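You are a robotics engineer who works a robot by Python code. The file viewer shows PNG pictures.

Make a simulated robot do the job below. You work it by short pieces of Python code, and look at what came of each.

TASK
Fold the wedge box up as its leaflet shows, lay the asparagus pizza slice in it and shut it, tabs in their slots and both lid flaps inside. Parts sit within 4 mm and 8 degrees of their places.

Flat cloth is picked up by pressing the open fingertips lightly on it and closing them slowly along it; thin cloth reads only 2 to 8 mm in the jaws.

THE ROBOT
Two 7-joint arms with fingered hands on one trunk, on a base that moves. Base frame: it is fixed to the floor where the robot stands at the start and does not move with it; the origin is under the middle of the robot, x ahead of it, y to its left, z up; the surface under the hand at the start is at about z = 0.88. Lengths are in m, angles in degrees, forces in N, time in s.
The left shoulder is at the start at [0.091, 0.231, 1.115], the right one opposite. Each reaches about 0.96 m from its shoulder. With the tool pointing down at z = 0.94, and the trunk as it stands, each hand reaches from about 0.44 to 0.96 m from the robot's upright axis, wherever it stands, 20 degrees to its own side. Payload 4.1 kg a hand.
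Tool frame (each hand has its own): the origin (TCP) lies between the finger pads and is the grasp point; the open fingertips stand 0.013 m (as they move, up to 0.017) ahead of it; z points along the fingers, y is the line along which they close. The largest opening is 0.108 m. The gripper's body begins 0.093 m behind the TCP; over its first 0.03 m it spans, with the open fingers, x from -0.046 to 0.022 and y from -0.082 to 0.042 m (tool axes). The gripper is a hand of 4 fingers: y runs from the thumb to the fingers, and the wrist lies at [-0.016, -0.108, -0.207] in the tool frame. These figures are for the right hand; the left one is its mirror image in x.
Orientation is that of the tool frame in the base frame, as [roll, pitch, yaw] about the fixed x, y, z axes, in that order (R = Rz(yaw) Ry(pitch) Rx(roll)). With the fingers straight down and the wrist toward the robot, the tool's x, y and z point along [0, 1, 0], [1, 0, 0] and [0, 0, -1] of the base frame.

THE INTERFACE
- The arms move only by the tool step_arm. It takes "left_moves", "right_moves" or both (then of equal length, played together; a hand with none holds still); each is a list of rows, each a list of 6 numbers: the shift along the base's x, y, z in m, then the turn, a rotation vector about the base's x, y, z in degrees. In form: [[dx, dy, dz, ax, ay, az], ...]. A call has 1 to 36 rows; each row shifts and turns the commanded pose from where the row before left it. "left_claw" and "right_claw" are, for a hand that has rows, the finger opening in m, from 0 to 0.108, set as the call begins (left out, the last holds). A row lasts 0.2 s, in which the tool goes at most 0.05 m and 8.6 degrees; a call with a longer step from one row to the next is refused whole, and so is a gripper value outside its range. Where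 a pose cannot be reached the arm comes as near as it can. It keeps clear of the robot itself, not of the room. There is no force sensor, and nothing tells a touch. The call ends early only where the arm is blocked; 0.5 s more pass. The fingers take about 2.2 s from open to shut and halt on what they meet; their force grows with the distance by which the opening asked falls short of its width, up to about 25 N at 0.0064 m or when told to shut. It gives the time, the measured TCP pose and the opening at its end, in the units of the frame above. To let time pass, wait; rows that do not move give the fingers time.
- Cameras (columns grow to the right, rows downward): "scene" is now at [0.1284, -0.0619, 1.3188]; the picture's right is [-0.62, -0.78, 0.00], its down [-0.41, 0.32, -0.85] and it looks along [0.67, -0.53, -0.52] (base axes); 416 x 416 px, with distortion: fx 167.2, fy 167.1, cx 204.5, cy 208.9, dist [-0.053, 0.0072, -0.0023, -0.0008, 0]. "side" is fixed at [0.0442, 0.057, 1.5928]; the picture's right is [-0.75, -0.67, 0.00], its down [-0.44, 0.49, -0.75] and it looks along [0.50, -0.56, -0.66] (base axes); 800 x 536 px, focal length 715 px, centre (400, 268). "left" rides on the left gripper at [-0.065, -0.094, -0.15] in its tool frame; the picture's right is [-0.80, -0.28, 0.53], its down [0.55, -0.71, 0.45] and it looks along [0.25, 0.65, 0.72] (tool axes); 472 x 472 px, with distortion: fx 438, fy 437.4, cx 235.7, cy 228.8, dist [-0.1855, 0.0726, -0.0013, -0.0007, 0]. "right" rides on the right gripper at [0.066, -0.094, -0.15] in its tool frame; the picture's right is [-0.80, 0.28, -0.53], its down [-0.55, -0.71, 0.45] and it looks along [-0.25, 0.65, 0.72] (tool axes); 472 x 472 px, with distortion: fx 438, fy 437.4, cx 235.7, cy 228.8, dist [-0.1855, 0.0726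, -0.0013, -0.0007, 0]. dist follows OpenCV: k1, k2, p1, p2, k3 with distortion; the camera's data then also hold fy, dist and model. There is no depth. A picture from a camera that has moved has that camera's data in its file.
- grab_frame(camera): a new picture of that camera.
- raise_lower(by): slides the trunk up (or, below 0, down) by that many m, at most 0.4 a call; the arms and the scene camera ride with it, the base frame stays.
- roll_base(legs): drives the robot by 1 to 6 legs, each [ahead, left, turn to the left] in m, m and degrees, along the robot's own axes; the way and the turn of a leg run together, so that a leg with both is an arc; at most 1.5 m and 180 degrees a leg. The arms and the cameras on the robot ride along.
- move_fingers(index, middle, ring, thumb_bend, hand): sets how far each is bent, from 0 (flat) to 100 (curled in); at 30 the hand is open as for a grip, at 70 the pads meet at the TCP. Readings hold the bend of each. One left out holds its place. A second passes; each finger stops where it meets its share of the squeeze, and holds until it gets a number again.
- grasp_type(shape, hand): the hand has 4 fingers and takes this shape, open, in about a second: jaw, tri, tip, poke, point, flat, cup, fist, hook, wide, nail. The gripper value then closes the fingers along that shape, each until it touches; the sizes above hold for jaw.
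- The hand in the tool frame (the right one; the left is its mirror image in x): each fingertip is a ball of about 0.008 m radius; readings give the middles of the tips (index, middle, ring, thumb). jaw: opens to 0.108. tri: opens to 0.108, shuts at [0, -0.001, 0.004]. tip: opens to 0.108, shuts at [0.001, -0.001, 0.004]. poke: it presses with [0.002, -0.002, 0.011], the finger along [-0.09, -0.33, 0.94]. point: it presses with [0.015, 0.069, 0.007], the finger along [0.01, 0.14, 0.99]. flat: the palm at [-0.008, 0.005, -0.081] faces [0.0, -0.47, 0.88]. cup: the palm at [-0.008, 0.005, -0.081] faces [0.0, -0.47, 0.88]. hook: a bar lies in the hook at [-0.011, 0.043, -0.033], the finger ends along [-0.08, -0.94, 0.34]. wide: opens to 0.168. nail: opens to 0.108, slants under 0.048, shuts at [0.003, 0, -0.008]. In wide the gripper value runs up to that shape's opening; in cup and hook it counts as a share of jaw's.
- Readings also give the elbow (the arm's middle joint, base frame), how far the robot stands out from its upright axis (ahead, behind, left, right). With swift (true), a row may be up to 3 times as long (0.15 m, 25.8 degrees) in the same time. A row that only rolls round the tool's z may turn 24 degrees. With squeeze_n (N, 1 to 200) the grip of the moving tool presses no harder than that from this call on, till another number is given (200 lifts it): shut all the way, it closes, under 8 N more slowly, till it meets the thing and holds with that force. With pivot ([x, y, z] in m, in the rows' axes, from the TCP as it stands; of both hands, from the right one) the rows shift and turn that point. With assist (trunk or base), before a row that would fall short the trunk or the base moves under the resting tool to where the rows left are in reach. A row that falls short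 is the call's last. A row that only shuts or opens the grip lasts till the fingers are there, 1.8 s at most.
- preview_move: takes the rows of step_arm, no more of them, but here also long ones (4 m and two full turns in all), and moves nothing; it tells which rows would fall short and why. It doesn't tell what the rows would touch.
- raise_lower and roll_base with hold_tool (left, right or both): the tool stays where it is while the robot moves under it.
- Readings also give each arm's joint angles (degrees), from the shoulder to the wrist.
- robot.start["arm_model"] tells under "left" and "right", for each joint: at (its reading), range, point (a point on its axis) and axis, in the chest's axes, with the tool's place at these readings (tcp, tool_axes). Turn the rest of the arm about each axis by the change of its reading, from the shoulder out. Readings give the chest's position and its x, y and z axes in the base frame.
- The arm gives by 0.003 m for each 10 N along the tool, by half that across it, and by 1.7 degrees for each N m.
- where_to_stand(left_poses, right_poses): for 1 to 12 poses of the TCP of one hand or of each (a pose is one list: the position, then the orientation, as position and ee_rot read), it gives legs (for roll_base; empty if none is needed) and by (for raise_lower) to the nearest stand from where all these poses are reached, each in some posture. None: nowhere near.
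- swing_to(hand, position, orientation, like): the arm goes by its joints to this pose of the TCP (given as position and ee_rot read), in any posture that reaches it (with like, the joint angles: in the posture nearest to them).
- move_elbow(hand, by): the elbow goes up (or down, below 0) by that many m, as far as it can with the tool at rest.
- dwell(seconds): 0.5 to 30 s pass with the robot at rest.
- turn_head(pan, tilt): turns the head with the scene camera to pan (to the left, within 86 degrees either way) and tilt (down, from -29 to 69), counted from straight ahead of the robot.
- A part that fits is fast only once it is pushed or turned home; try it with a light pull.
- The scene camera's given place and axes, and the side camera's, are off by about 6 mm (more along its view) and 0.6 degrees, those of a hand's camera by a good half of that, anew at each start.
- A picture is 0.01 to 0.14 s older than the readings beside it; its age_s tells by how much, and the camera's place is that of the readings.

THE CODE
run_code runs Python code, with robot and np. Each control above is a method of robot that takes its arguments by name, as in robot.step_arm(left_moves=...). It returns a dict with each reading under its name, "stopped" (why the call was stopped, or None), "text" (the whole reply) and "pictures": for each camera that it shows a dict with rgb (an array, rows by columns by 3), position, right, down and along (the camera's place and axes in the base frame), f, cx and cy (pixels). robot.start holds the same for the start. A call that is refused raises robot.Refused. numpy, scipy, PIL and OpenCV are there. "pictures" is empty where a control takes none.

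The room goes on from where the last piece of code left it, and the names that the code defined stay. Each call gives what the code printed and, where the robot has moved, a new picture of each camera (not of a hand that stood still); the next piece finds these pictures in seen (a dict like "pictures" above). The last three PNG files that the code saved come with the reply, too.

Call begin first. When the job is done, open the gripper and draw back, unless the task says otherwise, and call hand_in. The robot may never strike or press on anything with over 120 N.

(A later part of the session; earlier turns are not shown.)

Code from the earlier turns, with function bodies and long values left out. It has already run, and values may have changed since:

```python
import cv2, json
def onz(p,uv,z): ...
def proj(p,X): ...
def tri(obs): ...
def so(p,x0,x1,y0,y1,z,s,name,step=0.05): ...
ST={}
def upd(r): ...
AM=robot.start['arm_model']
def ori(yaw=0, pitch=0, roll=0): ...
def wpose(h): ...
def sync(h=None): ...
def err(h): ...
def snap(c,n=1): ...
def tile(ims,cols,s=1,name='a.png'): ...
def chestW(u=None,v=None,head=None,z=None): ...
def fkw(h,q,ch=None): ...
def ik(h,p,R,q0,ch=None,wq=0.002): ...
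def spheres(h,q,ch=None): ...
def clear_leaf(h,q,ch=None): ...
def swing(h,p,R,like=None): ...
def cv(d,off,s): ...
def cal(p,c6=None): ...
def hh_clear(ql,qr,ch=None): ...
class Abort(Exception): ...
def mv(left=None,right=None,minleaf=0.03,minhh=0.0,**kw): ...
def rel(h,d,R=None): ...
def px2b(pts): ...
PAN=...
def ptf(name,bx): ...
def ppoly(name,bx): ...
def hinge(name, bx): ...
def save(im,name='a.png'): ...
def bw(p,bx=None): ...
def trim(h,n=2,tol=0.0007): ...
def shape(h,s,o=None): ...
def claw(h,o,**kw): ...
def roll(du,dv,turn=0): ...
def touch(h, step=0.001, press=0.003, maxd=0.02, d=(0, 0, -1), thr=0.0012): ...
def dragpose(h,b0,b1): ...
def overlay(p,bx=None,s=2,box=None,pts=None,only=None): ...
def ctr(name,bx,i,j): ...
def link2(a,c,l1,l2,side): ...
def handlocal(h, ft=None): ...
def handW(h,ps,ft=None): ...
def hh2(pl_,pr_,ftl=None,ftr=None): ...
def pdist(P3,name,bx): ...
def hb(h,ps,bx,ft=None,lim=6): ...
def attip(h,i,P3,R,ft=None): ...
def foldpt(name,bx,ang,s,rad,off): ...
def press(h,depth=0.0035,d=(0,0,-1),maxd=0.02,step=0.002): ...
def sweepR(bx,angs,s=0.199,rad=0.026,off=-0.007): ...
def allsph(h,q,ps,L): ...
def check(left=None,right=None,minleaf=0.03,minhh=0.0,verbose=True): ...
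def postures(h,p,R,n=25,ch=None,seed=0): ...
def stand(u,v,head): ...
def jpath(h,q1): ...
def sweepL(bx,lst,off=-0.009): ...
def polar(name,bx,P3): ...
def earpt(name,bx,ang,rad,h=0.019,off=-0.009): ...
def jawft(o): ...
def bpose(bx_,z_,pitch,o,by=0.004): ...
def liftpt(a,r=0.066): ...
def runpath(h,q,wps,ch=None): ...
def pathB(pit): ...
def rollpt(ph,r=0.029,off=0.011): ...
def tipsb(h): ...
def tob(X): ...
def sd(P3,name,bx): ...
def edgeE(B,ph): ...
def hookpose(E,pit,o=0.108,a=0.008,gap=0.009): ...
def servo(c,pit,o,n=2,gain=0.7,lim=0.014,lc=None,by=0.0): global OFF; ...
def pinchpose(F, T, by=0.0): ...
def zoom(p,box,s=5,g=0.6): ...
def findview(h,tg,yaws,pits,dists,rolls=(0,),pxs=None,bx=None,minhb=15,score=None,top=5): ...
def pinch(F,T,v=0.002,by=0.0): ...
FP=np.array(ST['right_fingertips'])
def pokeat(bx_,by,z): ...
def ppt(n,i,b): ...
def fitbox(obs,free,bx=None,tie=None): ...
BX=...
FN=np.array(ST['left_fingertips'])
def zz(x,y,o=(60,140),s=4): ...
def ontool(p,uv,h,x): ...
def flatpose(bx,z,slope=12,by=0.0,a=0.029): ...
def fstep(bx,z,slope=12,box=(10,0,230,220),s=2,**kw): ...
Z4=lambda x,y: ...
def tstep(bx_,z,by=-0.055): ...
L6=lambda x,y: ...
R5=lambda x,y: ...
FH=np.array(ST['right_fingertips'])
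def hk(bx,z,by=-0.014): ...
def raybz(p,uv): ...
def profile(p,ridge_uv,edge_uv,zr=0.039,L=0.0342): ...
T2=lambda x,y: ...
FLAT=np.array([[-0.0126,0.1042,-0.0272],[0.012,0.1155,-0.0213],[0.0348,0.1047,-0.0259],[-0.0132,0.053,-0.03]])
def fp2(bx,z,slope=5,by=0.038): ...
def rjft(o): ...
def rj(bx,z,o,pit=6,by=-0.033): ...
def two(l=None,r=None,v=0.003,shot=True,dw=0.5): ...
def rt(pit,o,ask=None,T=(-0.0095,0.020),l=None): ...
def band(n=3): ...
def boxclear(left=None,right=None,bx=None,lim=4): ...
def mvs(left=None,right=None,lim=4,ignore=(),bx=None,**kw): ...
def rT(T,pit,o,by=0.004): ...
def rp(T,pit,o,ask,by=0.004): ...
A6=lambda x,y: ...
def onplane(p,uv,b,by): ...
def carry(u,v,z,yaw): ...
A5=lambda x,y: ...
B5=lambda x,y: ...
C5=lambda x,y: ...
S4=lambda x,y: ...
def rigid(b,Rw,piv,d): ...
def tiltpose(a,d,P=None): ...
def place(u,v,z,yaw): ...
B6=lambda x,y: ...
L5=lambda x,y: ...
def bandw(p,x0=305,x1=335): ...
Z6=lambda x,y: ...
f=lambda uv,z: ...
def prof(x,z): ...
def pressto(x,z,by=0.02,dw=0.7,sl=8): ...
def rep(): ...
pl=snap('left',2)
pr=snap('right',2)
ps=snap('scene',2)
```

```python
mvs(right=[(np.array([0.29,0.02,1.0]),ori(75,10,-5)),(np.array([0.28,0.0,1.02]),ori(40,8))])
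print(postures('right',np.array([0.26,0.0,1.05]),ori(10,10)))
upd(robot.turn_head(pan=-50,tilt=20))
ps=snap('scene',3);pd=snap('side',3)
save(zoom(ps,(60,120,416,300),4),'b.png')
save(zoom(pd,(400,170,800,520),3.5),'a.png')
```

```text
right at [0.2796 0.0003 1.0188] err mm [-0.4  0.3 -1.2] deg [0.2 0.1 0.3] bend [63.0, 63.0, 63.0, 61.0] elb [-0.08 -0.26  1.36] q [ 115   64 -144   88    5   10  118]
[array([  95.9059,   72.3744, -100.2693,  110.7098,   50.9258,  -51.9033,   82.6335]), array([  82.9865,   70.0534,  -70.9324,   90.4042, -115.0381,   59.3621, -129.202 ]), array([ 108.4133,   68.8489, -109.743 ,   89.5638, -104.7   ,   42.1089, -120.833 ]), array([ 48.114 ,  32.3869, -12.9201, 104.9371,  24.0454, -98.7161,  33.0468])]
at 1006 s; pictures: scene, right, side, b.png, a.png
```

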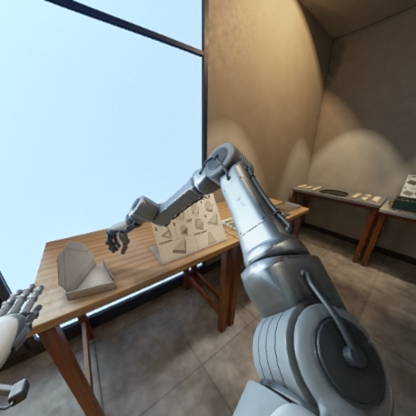

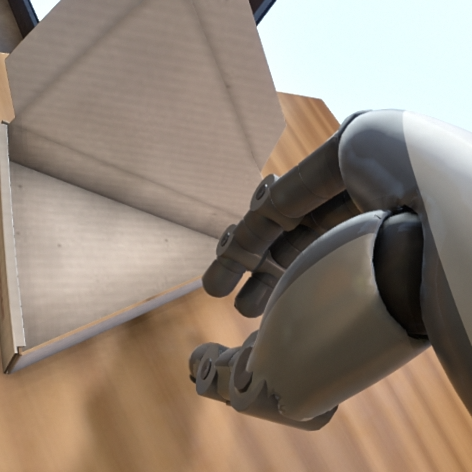

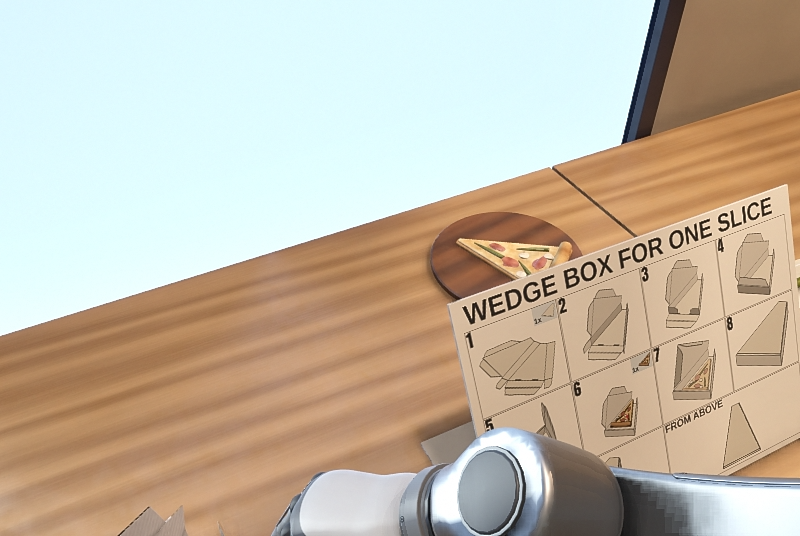

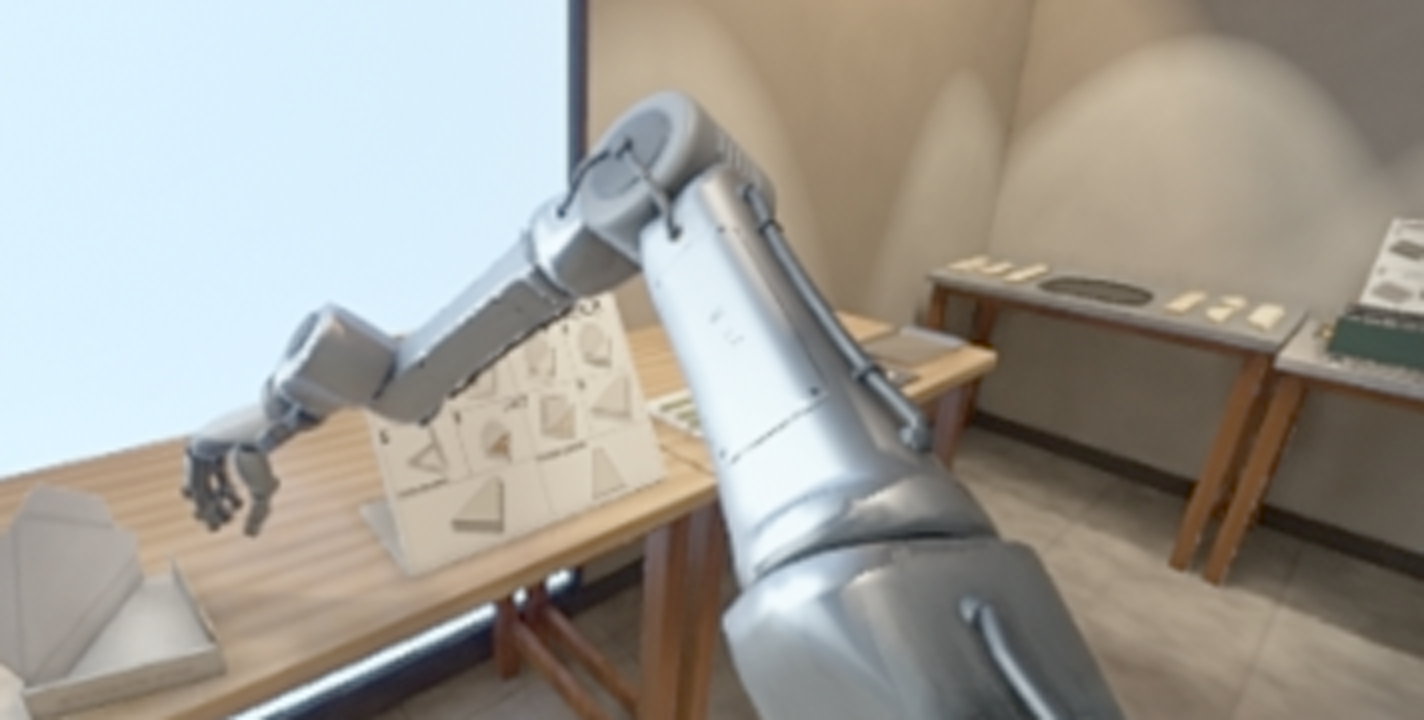

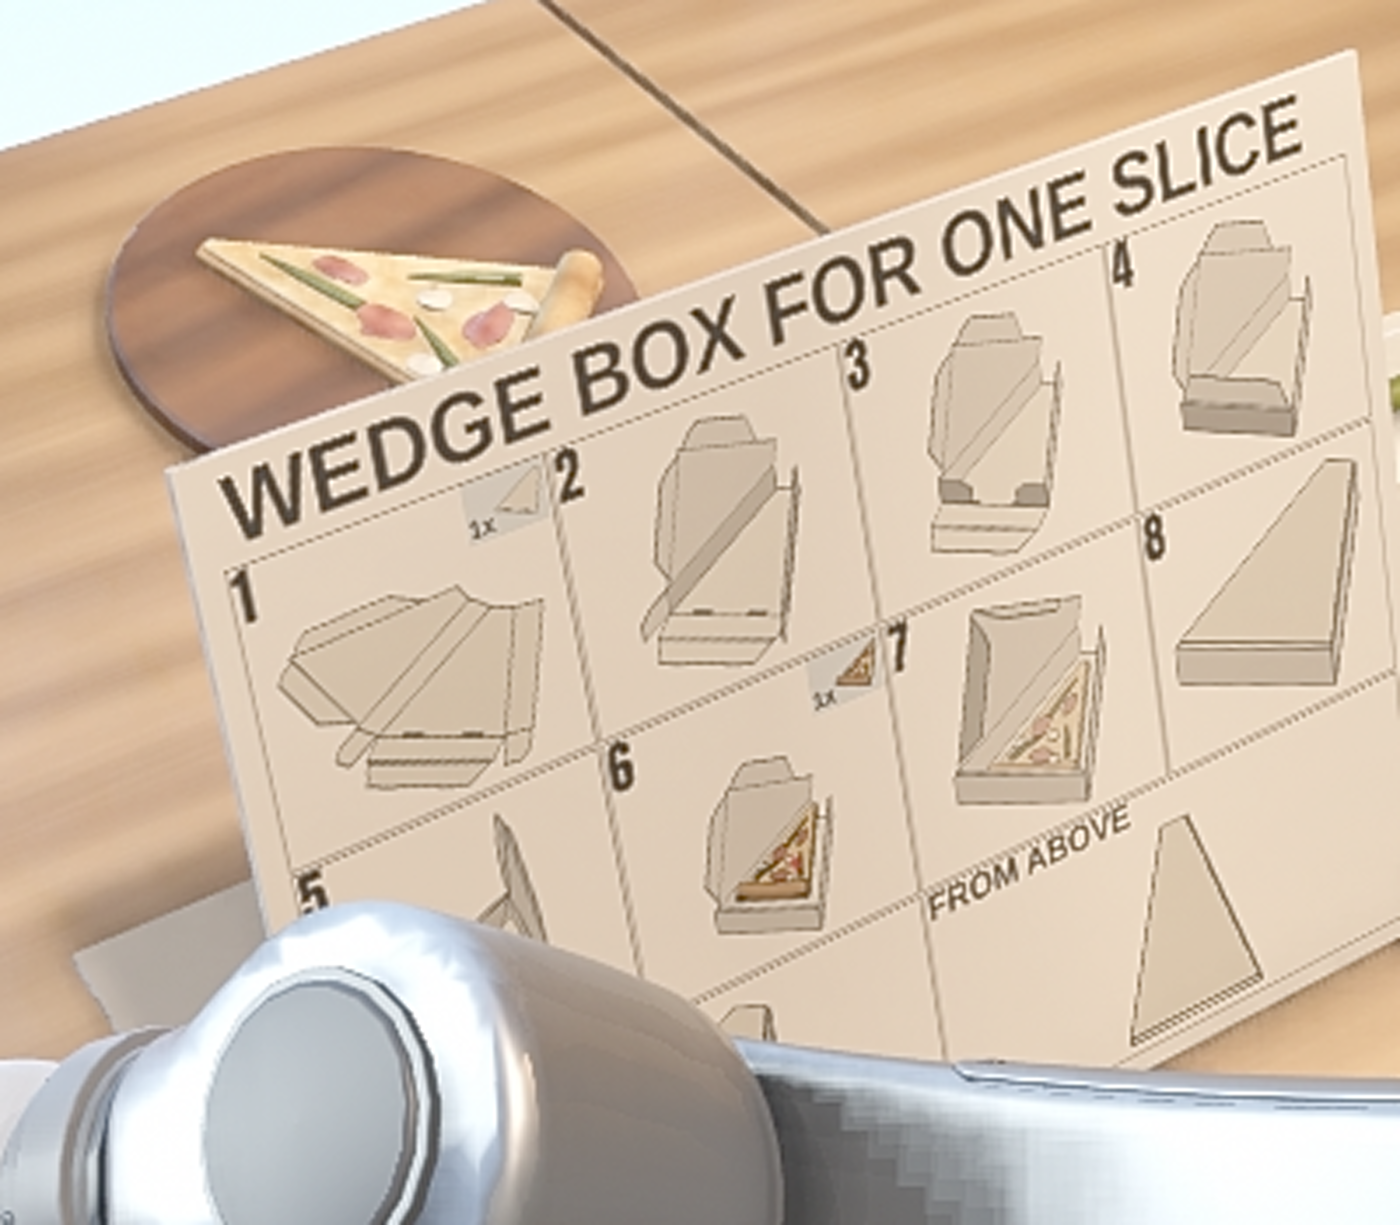

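```python
for nm,uv,z in(('tip',(205,245),0.895),('crustR',(582,268),0.905),('crustmid',(555,320),0.905),('edgeL',(410,378),0.895),('edgeR',(550,268),0.895),('leafTL',(167,468),1.145),('leafTR',(1355,50),1.145)):
    print(nm,onz(cal(pd),(400+uv[0]/3.5,170+uv[1]/3.5),z))
so(pd,0.5,0.9,-0.66,-0.26,0.895,2500,'a.png')
print(AM['right'].keys());t,Rt,pts,ax=fkw('right',ST['right_joint angles']);print(np.array(pts),chestW()[0])
```

```text
tip [[ 0.7395 -0.3994  0.895 ]]
crustR [[ 0.6426 -0.5296  0.905 ]]
crustmid [[ 0.6199 -0.4986  0.905 ]]
edgeL [[ 0.6258 -0.4309  0.895 ]]
edgeR [[ 0.6579 -0.5258  0.895 ]]
leafTL [[ 0.4073 -0.1757  1.145 ]]
leafTR [[ 0.4023 -0.6004  1.145 ]]
dict_keys(['at', 'range', 'point', 'axis', 'slides', 'tcp', 'tool_axes'])
[[-0.4146 -0.0411  1.1672]
 [-0.3802 -0.099   1.1969]
 [-0.2946 -0.15    1.2539]
 [-0.0738 -0.2569  1.3666]
 [ 0.0208 -0.2319  1.3155]
 [ 0.1833 -0.0986  1.2134]
 [ 0.2129 -0.0732  1.1746]] [-0.5177  0.1021  1.1667]
at 1006 s; pictures: a.png
```

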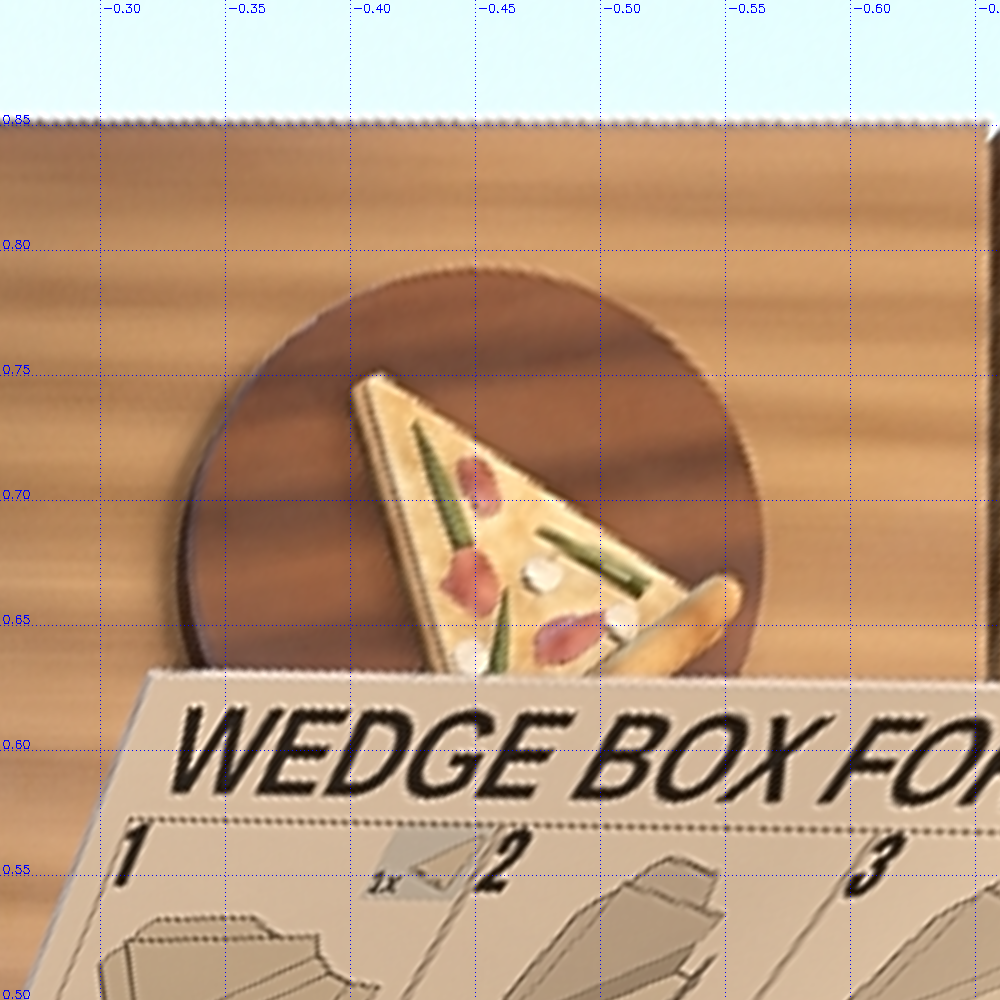

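```python
def leafdist(p):
    a=np.array([0.265,0.88]);x=np.array([p[0],p[2]]);d=9
    for b in (np.array([0.425,1.15]),np.array([0.40,1.15])):
        t=np.clip((x-a)@(b-a)/((b-a)@(b-a)),0,1);d=min(d,np.linalg.norm(x-a-t*(b-a)))
    dv=max(p[1]+0.175,-0.61-p[1],0)
    return np.hypot(d,dv)
lo,hi=np.array(AM['right']['range']).T
import time;t0=time.time()
res=[]
for pit in (0,-12):
  for u in (-0.2,-0.1):
    for v in (-0.6,-0.4,-0.2):
      for hd in (-25,0,25):
        ch=chestW(u,v,hd,1.41)
        for q in postures('right',np.array([0.618,-0.495,0.905]),ori(35,pit),n=5,ch=ch):
            res.append((round(clear_leaf('right',q,ch),3),pit,u,v,hd,round(np.minimum(q-lo,hi-q).min()),np.round(q).astype(int).tolist()))
res.sort(key=lambda x:-x[0])
for r in res[:40]: print(r)
print(time.time()-t0)
```

```text
(np.float64(0.091), -12, -0.1, -0.6, 25, 23, [76, 38, -116, 58, -84, 24, -149])
(np.float64(0.089), -12, -0.1, -0.4, 25, 0, [76, 58, -135, 74, -48, 4, 172])
(np.float64(0.088), -12, -0.1, -0.2, 25, 0, [78, 66, -141, 73, -164, -10, -75])
(np.float64(0.086), -12, -0.1, -0.4, 25, 5, [67, 62, -113, 71, -81, 17, -167])
(np.float64(0.075), -12, -0.1, -0.6, 25, 17, [55, 40, -70, 59, -116, 46, -155])
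(np.float64(0.071), -12, -0.1, -0.6, 25, 38, [70, 42, -109, 81, 51, -32, 73])
(np.float64(0.064), -12, -0.1, -0.4, 25, 4, [47, 63, -75, 71, -101, 34, -168])
(np.float64(0.059), -12, -0.2, -0.2, 25, 0, [70, 53, -143, 40, -164, -30, -65])
(np.float64(0.057), 0, -0.1, -0.6, 25, 2, [83, 36, -145, 77, -11, -19, 156])
(np.float64(0.057), 0, -0.1, -0.4, 25, 0, [76, 60, -123, 85, -164, 15, -76])
(np.float64(0.056), 0, -0.1, -0.4, 25, 0, [87, 48, -147, 92, 162, 25, -24])
(np.float64(0.056), -12, -0.1, -0.4, 25, 48, [56, 65, -99, 92, 45, -27, 61])
(np.float64(0.055), 0, -0.1, -0.6, 25, 32, [56, 45, -77, 70, -132, 35, -134])
(np.float64(0.054), 0, -0.1, -0.6, 25, 3, [91, 26, -144, 74, -160, 17, -44])
(np.float64(0.053), -12, -0.1, -0.2, 25, 40, [53, 79, -107, 88, 65, -9, 36])
(np.float64(0.051), 0, -0.1, -0.4, 25, 38, [57, 67, -95, 79, -124, 15, -134])
(np.float64(0.051), 0, -0.1, -0.4, 25, 20, [68, 64, -127, 82, -36, -13, 151])
(np.float64(0.049), -12, -0.1, -0.4, 0, 20, [82, 24, -127, 69, 81, -15, 44])
(np.float64(0.048), 0, -0.1, -0.2, 25, 17, [63, 76, -119, 74, -147, -9, -107])
(np.float64(0.048), -12, -0.2, -0.4, 25, 25, [72, 52, -122, 68, 95, -13, 28])
(np.float64(0.047), 0, -0.1, -0.2, 25, 1, [76, 70, -146, 91, 120, 24, -4])
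(np.float64(0.043), 0, -0.1, -0.4, 0, 0, [89, 18, -138, 62, -164, 1, -59])
(np.float64(0.043), -12, -0.1, -0.2, 25, 30, [37, 77, -84, 67, -52, 21, 142])
(np.float64(0.041), 0, -0.2, -0.4, 25, 0, [78, 48, -133, 60, -164, -3, -66])
(np.float64(0.041), -12, -0.1, -0.4, 0, 3, [69, 27, -100, 43, -73, 32, 169])
(np.float64(0.038), 0, -0.1, -0.2, 0, 0, [80, 39, -131, 58, -164, -13, -80])
(np.float64(0.037), -12, -0.1, -0.2, 0, 37, [72, 44, -110, 68, 100, -21, 1])
(np.float64(0.036), -12, -0.2, -0.6, 25, 32, [73, 30, -115, 50, 96, -25, 32])
(np.float64(0.035), -12, -0.2, -0.4, 25, 14, [57, 53, -93, 43, -60, 30, 158])
(np.float64(0.033), -12, -0.2, -0.6, 25, 5, [65, 28, -99, 20, -60, 36, 167])
(np.float64(0.031), 0, -0.2, -0.2, 25, 2, [65, 63, -123, 48, -162, -22, -82])
(np.float64(0.03), 0, -0.1, -0.6, 0, 0, [81, 4, -138, 38, -32, 9, 172])
(np.float64(0.029), 0, -0.2, -0.6, 25, 0, [71, 35, -123, 42, -43, 9, 172])
(np.float64(0.028), -12, -0.2, -0.2, 25, 53, [50, 66, -86, 59, 111, -29, -18])
(np.float64(0.026), 0, -0.1, -0.4, 0, 0, [71, 32, -110, 54, -68, 12, 172])
(np.float64(0.026), -12, -0.1, -0.6, 0, 22, [77, -1, -113, 39, 93, -32, 30])
(np.float64(0.025), 0, -0.1, -0.6, 0, 0, [67, 7, -82, 33, -104, 29, -172])
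(np.float64(0.014), 0, -0.1, -0.6, 0, 33, [71, 10, -106, 56, 47, -26, 63])
(np.float64(0.011), 0, -0.2, -0.6, 25, 51, [61, 39, -96, 61, 45, -23, 63])
(np.float64(0.011), -12, -0.1, -0.2, 0, 31, [59, 43, -90, 43, -61, 35, 141])
12.227925062179565
at 1006 s; pictures: none, as the robot has not moved
```

```python
t0=time.time()
res=[]
for pit in (8,):
  for u in (-0.25,-0.15):
    for v in (-1.1,-0.95,-0.8,-0.65):
      for hd in (25,45,65):
       for zc in (1.25,1.41):
        ch=chestW(u,v,hd,zc)
        for q in postures('right',np.array([0.618,-0.495,0.905]),ori(35,pit),n=4,ch=ch):
            res.append((round(float(clear_leaf('right',q,ch)),3),pit,u,v,hd,zc,round(np.minimum(q-lo,hi-q).min()),np.round(q).astype(int).tolist(),np.round(fkw('right',q,ch)[2][3],2).tolist()))
res.sort(key=lambda x:-x[0])
for r in res[:30]: print(r)
print(time.time()-t0)
```

```text
(0.051, 8, -0.15, -0.95, 65, 1.25, 34, [61, 69, -74, 70, -130, 46, -113], [0.47, -0.89, 1.23])
(0.05, 8, -0.15, -0.8, 45, 1.25, 31, [64, 59, -73, 77, -133, 46, -119], [0.46, -0.89, 1.22])
(0.047, 8, -0.15, -0.95, 45, 1.25, 31, [69, 36, -64, 46, -133, 47, -134], [0.41, -0.89, 1.18])
(0.047, 8, -0.15, -0.8, 65, 1.25, 28, [62, 88, -88, 93, -136, 39, -98], [0.48, -0.85, 1.3])
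(0.044, 8, -0.15, -0.8, 25, 1.25, 32, [71, 27, -65, 53, -131, 45, -140], [0.39, -0.89, 1.17])
(0.044, 8, -0.15, -0.8, 65, 1.41, 11, [40, 72, -72, 78, -153, 35, -92], [0.47, -0.82, 1.33])
(0.044, 8, -0.15, -0.65, 45, 1.25, 30, [63, 79, -83, 94, -134, 37, -112], [0.45, -0.86, 1.27])
(0.043, 8, -0.15, -1.1, 65, 1.25, 25, [66, 41, -57, 27, -130, 43, -139], [0.39, -0.88, 1.18])
(0.043, 8, -0.15, -0.65, 25, 1.25, 36, [67, 50, -73, 76, -128, 42, -134], [0.4, -0.88, 1.2])
(0.042, 8, -0.15, -0.8, 65, 1.41, 22, [60, 71, -124, 81, -8, -32, 150], [0.48, -0.77, 1.37])
(0.042, 8, -0.15, -0.65, 65, 1.41, 14, [41, 85, -110, 89, -29, -32, 158], [0.48, -0.74, 1.39])
(0.041, 8, -0.15, -0.95, 65, 1.41, 23, [49, 53, -68, 51, -141, 34, -112], [0.44, -0.85, 1.28])
(0.041, 8, -0.15, -0.8, 45, 1.41, 19, [52, 46, -70, 60, -145, 35, -118], [0.43, -0.86, 1.27])
(0.041, 8, -0.15, -0.8, 65, 1.25, 0, [92, 83, -147, 101, 4, -32, 140], [0.47, -0.8, 1.36])
(0.04, 8, -0.15, -0.95, 45, 1.25, 44, [78, 38, -103, 66, 44, -40, 89], [0.42, -0.89, 1.22])
(0.04, 8, -0.15, -0.65, 65, 1.41, 0, [12, 84, -52, 91, -164, 30, -86], [0.46, -0.79, 1.35])
(0.039, 8, -0.15, -0.65, 45, 1.41, 13, [44, 64, -71, 79, -151, 31, -108], [0.43, -0.83, 1.31])
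(0.039, 8, -0.15, -0.65, 45, 1.41, 23, [64, 63, -124, 82, -15, -29, 145], [0.45, -0.78, 1.36])
(0.039, 8, -0.15, -0.65, 65, 1.25, 14, [65, 105, -103, 106, -150, 29, -85], [0.45, -0.79, 1.35])
(0.038, 8, -0.15, -0.8, 25, 1.25, 47, [79, 30, -100, 71, 40, -39, 83], [0.4, -0.89, 1.21])
(0.038, 8, -0.15, -0.65, 45, 1.25, 0, [95, 71, -147, 101, -7, -28, 144], [0.45, -0.79, 1.36])
(0.038, 8, -0.15, -0.65, 65, 1.25, 27, [63, 105, -120, 110, -10, -29, 134], [0.45, -0.8, 1.34])
(0.037, 8, -0.25, -0.95, 65, 1.25, 27, [56, 62, -62, 43, -115, 37, -145], [0.36, -0.86, 1.19])
(0.036, 8, -0.25, -0.8, 45, 1.25, 23, [62, 53, -64, 50, -117, 38, -149], [0.35, -0.86, 1.18])
(0.036, 8, -0.15, -0.95, 45, 1.25, 34, [86, 34, -113, 43, -98, 30, -122], [0.4, -0.85, 1.26])
(0.036, 8, -0.15, -0.95, 65, 1.25, 0, [93, 61, -147, 84, 25, -27, 138], [0.44, -0.81, 1.34])
(0.035, 8, -0.15, -1.1, 65, 1.25, 36, [77, 44, -111, 51, 58, -35, 88], [0.4, -0.88, 1.22])
(0.035, 8, -0.15, -1.1, 65, 1.25, 22, [77, 41, -110, 24, -85, 32, -136], [0.38, -0.86, 1.22])
(0.035, 8, -0.15, -0.8, 45, 1.25, 0, [97, 51, -147, 88, 13, -26, 143], [0.44, -0.8, 1.35])
(0.035, 8, -0.15, -0.8, 45, 1.41, 10, [75, 42, -137, 67, 3, -25, 149], [0.43, -0.78, 1.36])
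17.040355682373047
at 1006 s; pictures: none, as the robot has not moved
```

```python
upd(robot.raise_lower(by=0.24));sync()
def crel(a,l,dz):
    c,A=chestW();return c+A@np.array([a,l,dz])
HD=lambda: ST['robot x, y, heading'][2]+21
print(chestW()[0],wpose('left')[0],wpose('right')[0])
shape('left','jaw',0.03)
mv(left=[(crel(0.58,0.2,-0.17),ori(HD()+10,35)),(crel(0.50,0.38,-0.15),ori(HD()+35,30))])
upd(robot.move_elbow(hand='right',by=-0.1));sync();err('right')
mv(right=(crel(0.72,-0.22,-0.14),ori(HD()-5,8)))
upd(robot.turn_head(pan=-70,tilt=40))
```

```text
[-0.5165  0.1023  1.4046] [0.078  0.2525 1.2115] [0.2806 0.0003 1.2576]
left at [-0.1191  0.5895  1.2525] err mm [ 1.5  0.5 -0.1] deg [-0.1 -0.1 -0.3] bend [59.0, 59.0, 59.0, 58.0] elb [-0.39  0.49  1.07] q [  17   18   -7  144  -28 -107   29]
right at [ 0.2795 -0.0001  1.2593] err mm [0. 0. 0.] deg [0. 0. 0.] bend [63.0, 63.0, 63.0, 61.0] elb [-0.07 -0.31  1.51] q [ 90  71 -98  77 -64  32 169]
check FAIL leaf 0.234 hh 0.379 ik 18.2 {'right': [119, 60, -147, 93, -22, 1, 172]} right hand would fall short: row 2, 3, 4 (row 2: joint 3, 7 at its end (1 is at the shoulder); short by 0.011 m and 5.0 degrees; another posture of the arm reaches the last pose; with assist the robot looks for a place from which the rows are in reach)
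Traceback (most recent call last):
  File "code194", line 9, in <module>
    mv(right=(crel(0.72,-0.22,-0.14),ori(HD()-5,8)))
    ~~^^^^^^^^^^^^^^^^^^^^^^^^^^^^^^^^^^^^^^^^^^^^^^
  File "code20", line 4, in mv
    if not check(left,right,minleaf,minhh,verbose=False): raise Abort()
                                                          ^^^^^^^^^^^^^
Abort
at 1019 s; pictures: scene, right, left, side
```

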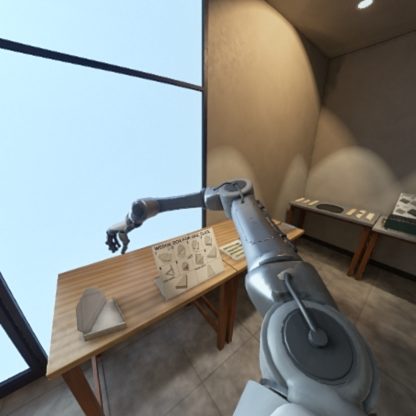

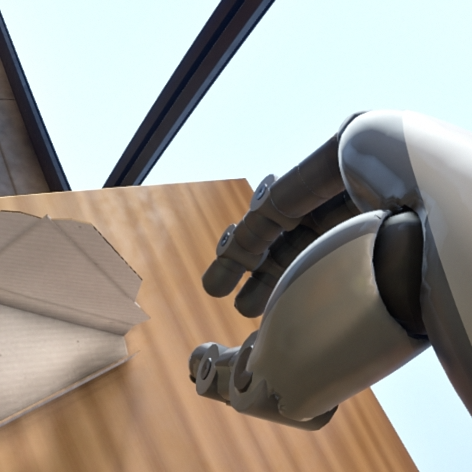

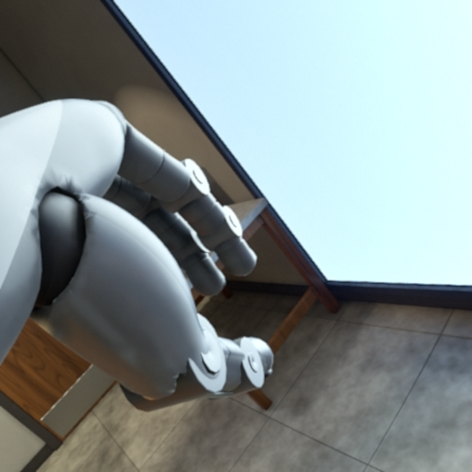

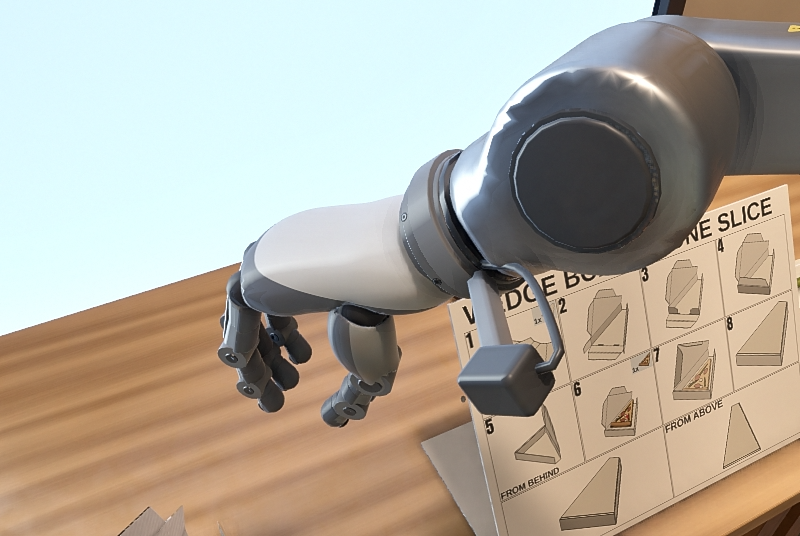

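```python
P=crel(0.72,-0.22,-0.10);R=ori(HD()-5,8)
q,e1,e2=ik('right',P,R,np.array([85,45,-95,85,40,-45,85.]));print(q,e1,e2)
z,d,l=jpath('right',q)
if z>1.15 and l>0.08: swing('right',P,R,q)
upd(robot.turn_head(pan=-60,tilt=45))
```

```text
[ 95.6942  66.7209 -93.8007 112.7306  54.3477 -62.3926  85.6707] 0.003771289512164811 0.0005838186344907791
jpath zmin 1.247 other 0.388 leaf 0.229
right at [0.2318 0.0567 1.3026] err mm [-0.9 -0.4  1.2] deg [0.4 0.1 0. ] bend [63.0, 63.0, 63.0, 61.0] elb [-0.06 -0.28  1.52] q [ 94  67 -91 113  54 -64  85]
at 1024 s; pictures: scene, right, side
```

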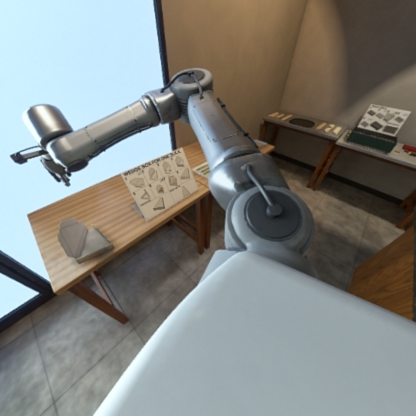

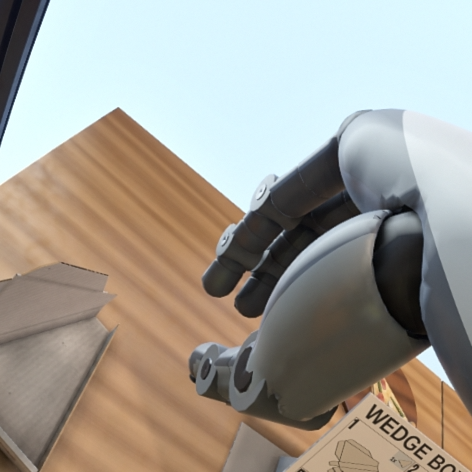

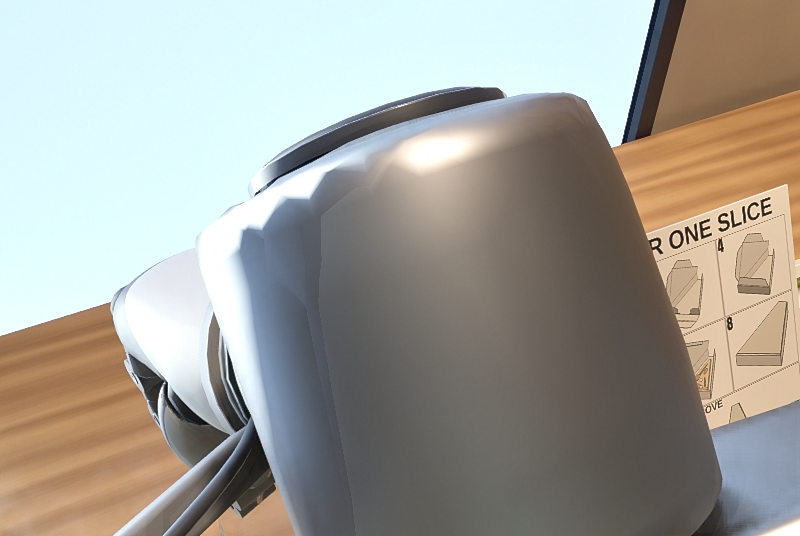

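```python
ps=snap('scene',3)
so(ps,-1.4,0.8,-2.2,0.4,0.0,500,'a.png',0.2)
upd(robot.turn_head(pan=-86,tilt=15));ps2=snap('scene',3)
save(zoom(ps2,(0,60,416,416),3),'b.png')
```

```text
at 1025 s; pictures: scene, side, a.png, b.png
```

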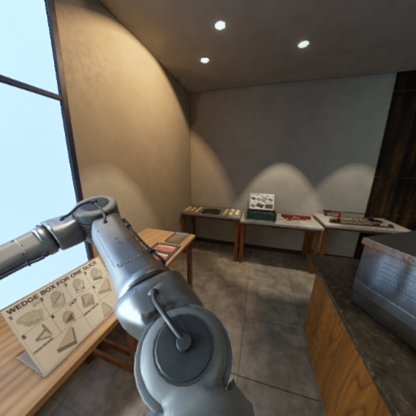

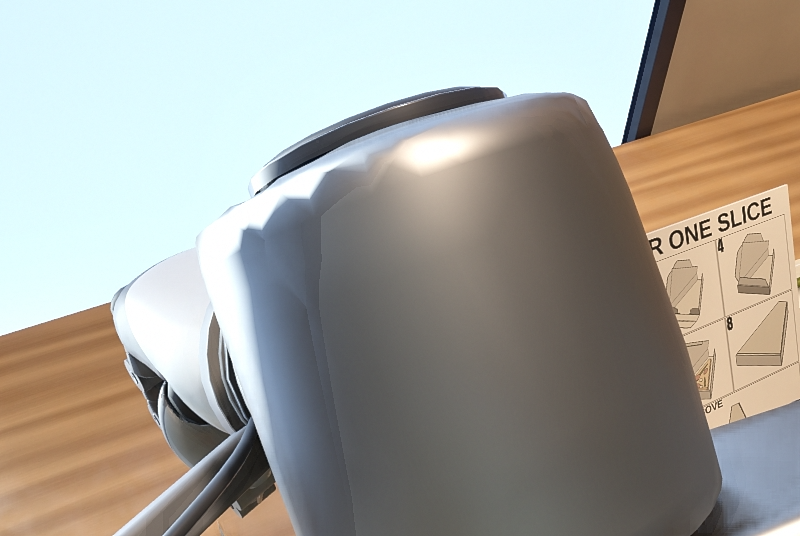

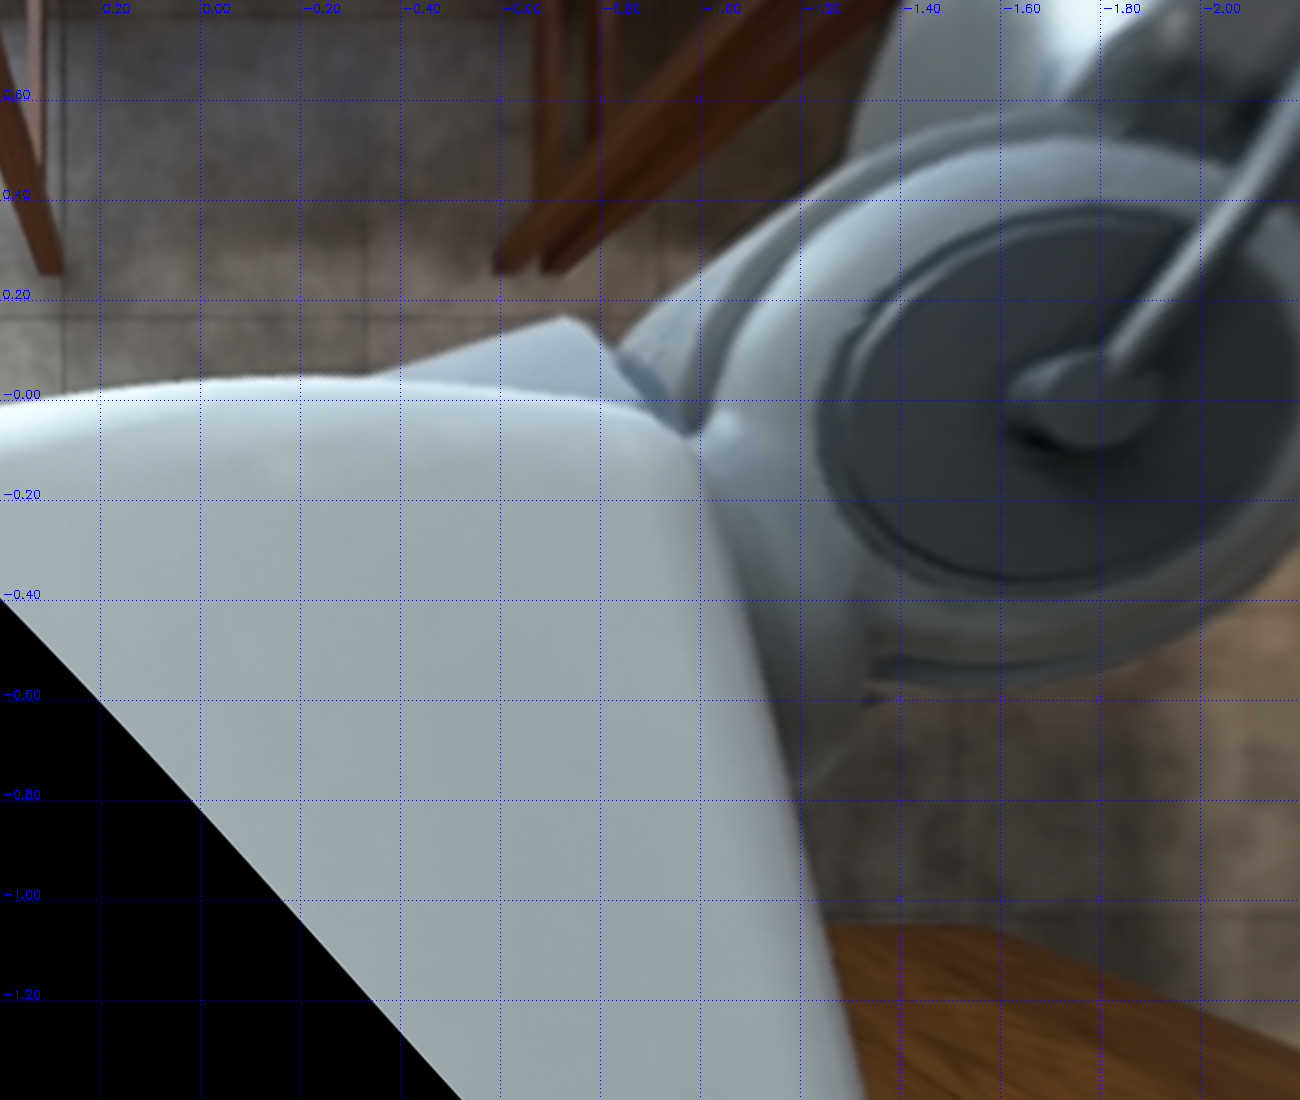

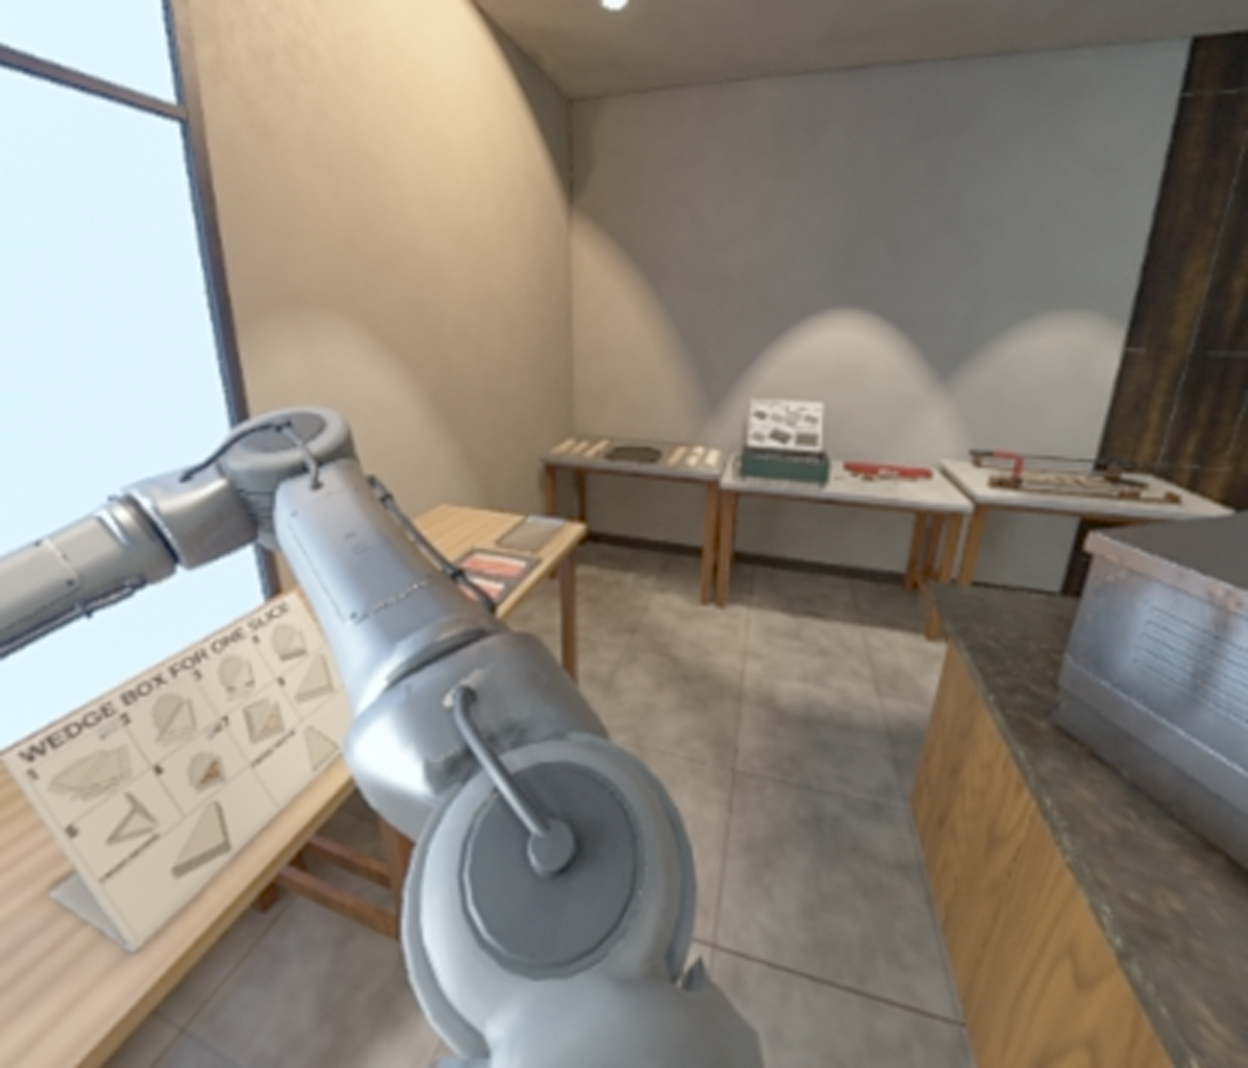

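```python
upd(robot.turn_head(pan=0,tilt=40))
stand(-0.33,-0.86,35)
print(wpose('right')[0],wpose('left')[0],ST['stopped'])
ps=snap('scene',3);save(zoom(ps,(40,60,400,340),3.5),'b.png')
```

```text
chest [-0.3221 -0.8556  1.4082] head 35.7
[ 0.3895 -0.6118  1.3013] [-0.1392 -0.2517  1.2542] None
at 1034 s; pictures: scene, right, left, side, b.png
```

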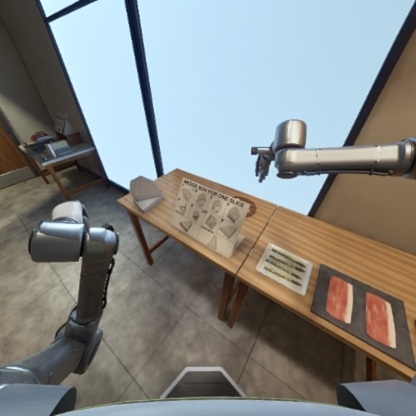

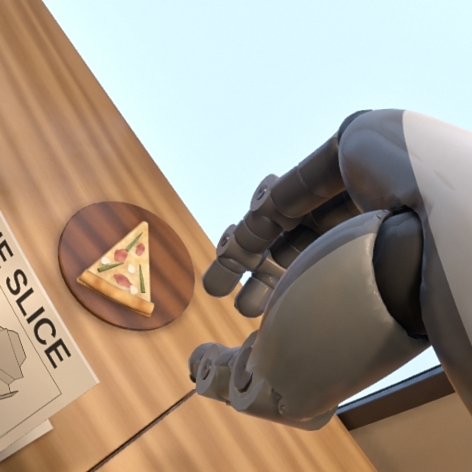

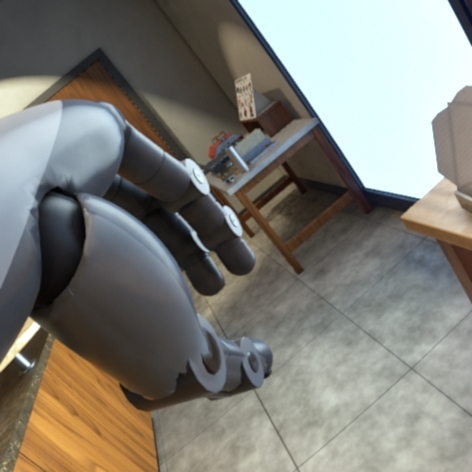

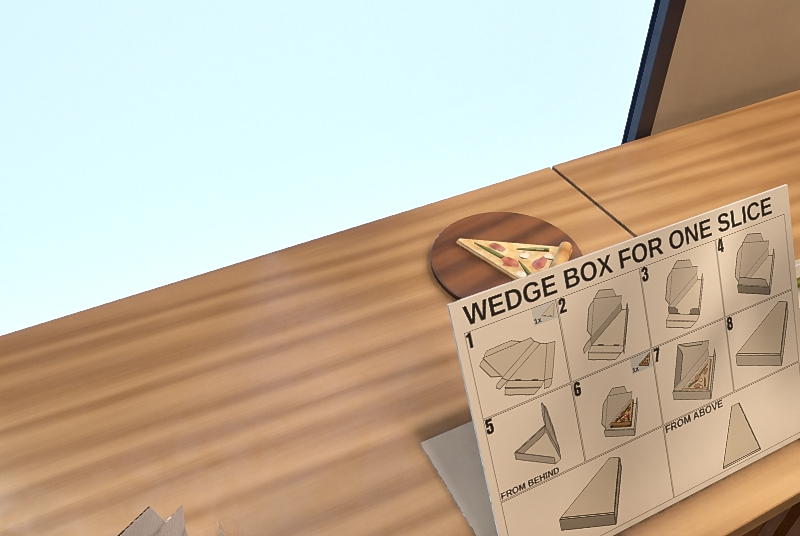

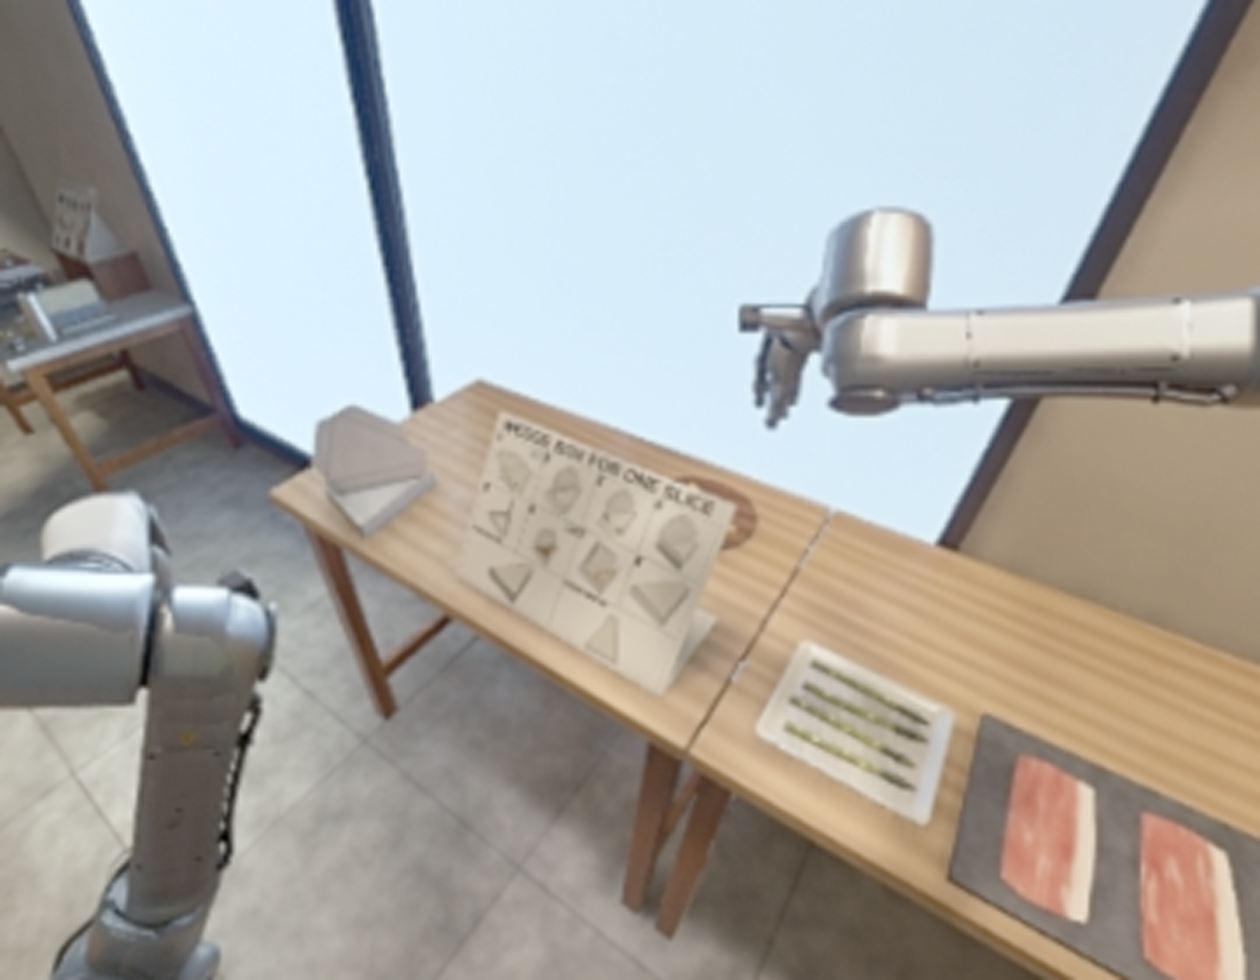

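```python
pr=snap('right',3);pd=snap('side',2)
print(tri([(cal(pr),(100,381)),(cal(pd),(787,184.5)),(cal(ps),(250,203.7))]))
t,Rt,pts,ax=fkw('right',ST['right_joint angles']);pts=np.array(pts);ax=np.array(ax)
print(pts,ax)
im=overlay(ps,None,5,pts=np.vstack([pts,pts[5]+ax[5]*0.05,pts[5]+ax[5]*0.1,pts[5]-ax[5]*0.05]))
c=cal(ps)
for p_,r in spheres('right',ST['right_joint angles']):
    uv=proj(c,np.array([p_]))[0];uv2=proj(c,np.array([p_+c['down']*r]))[0]
    cv2.circle(im,tuple(int(x) for x in (uv+0.5)*5),int(np.linalg.norm(uv2-uv)*5),(0,200,0),1)
save(im[450:1100,1100:2080],'a.png')
save(zoom(pr,(40,190,210,340),8),'b.png')
```

```text
(array([ 0.3988, -0.5937,  1.1499]), [array([-2.4, -2.2]), array([ 0.1, -0.7]), array([0.4, 0.2])])
[[-0.1724 -0.949   1.4087]
 [-0.1156 -0.9902  1.4308]
 [-0.0073 -1.0131  1.4611]
 [ 0.2535 -1.0364  1.5269]
 [ 0.2683 -0.9291  1.5056]
 [ 0.2771 -0.6959  1.4946]
 [ 0.3107 -0.676   1.4559]] [[ 0.5596 -0.7738  0.2966]
 [ 0.2239 -0.2033 -0.9532]
 [ 0.9437 -0.1991  0.2642]
 [-0.22    0.2184  0.9507]
 [-0.148   0.9558 -0.2538]
 [ 0.6468  0.2878  0.7063]
 [ 0.6099  0.3607 -0.7056]]
at 1034 s; pictures: a.png, b.png
```

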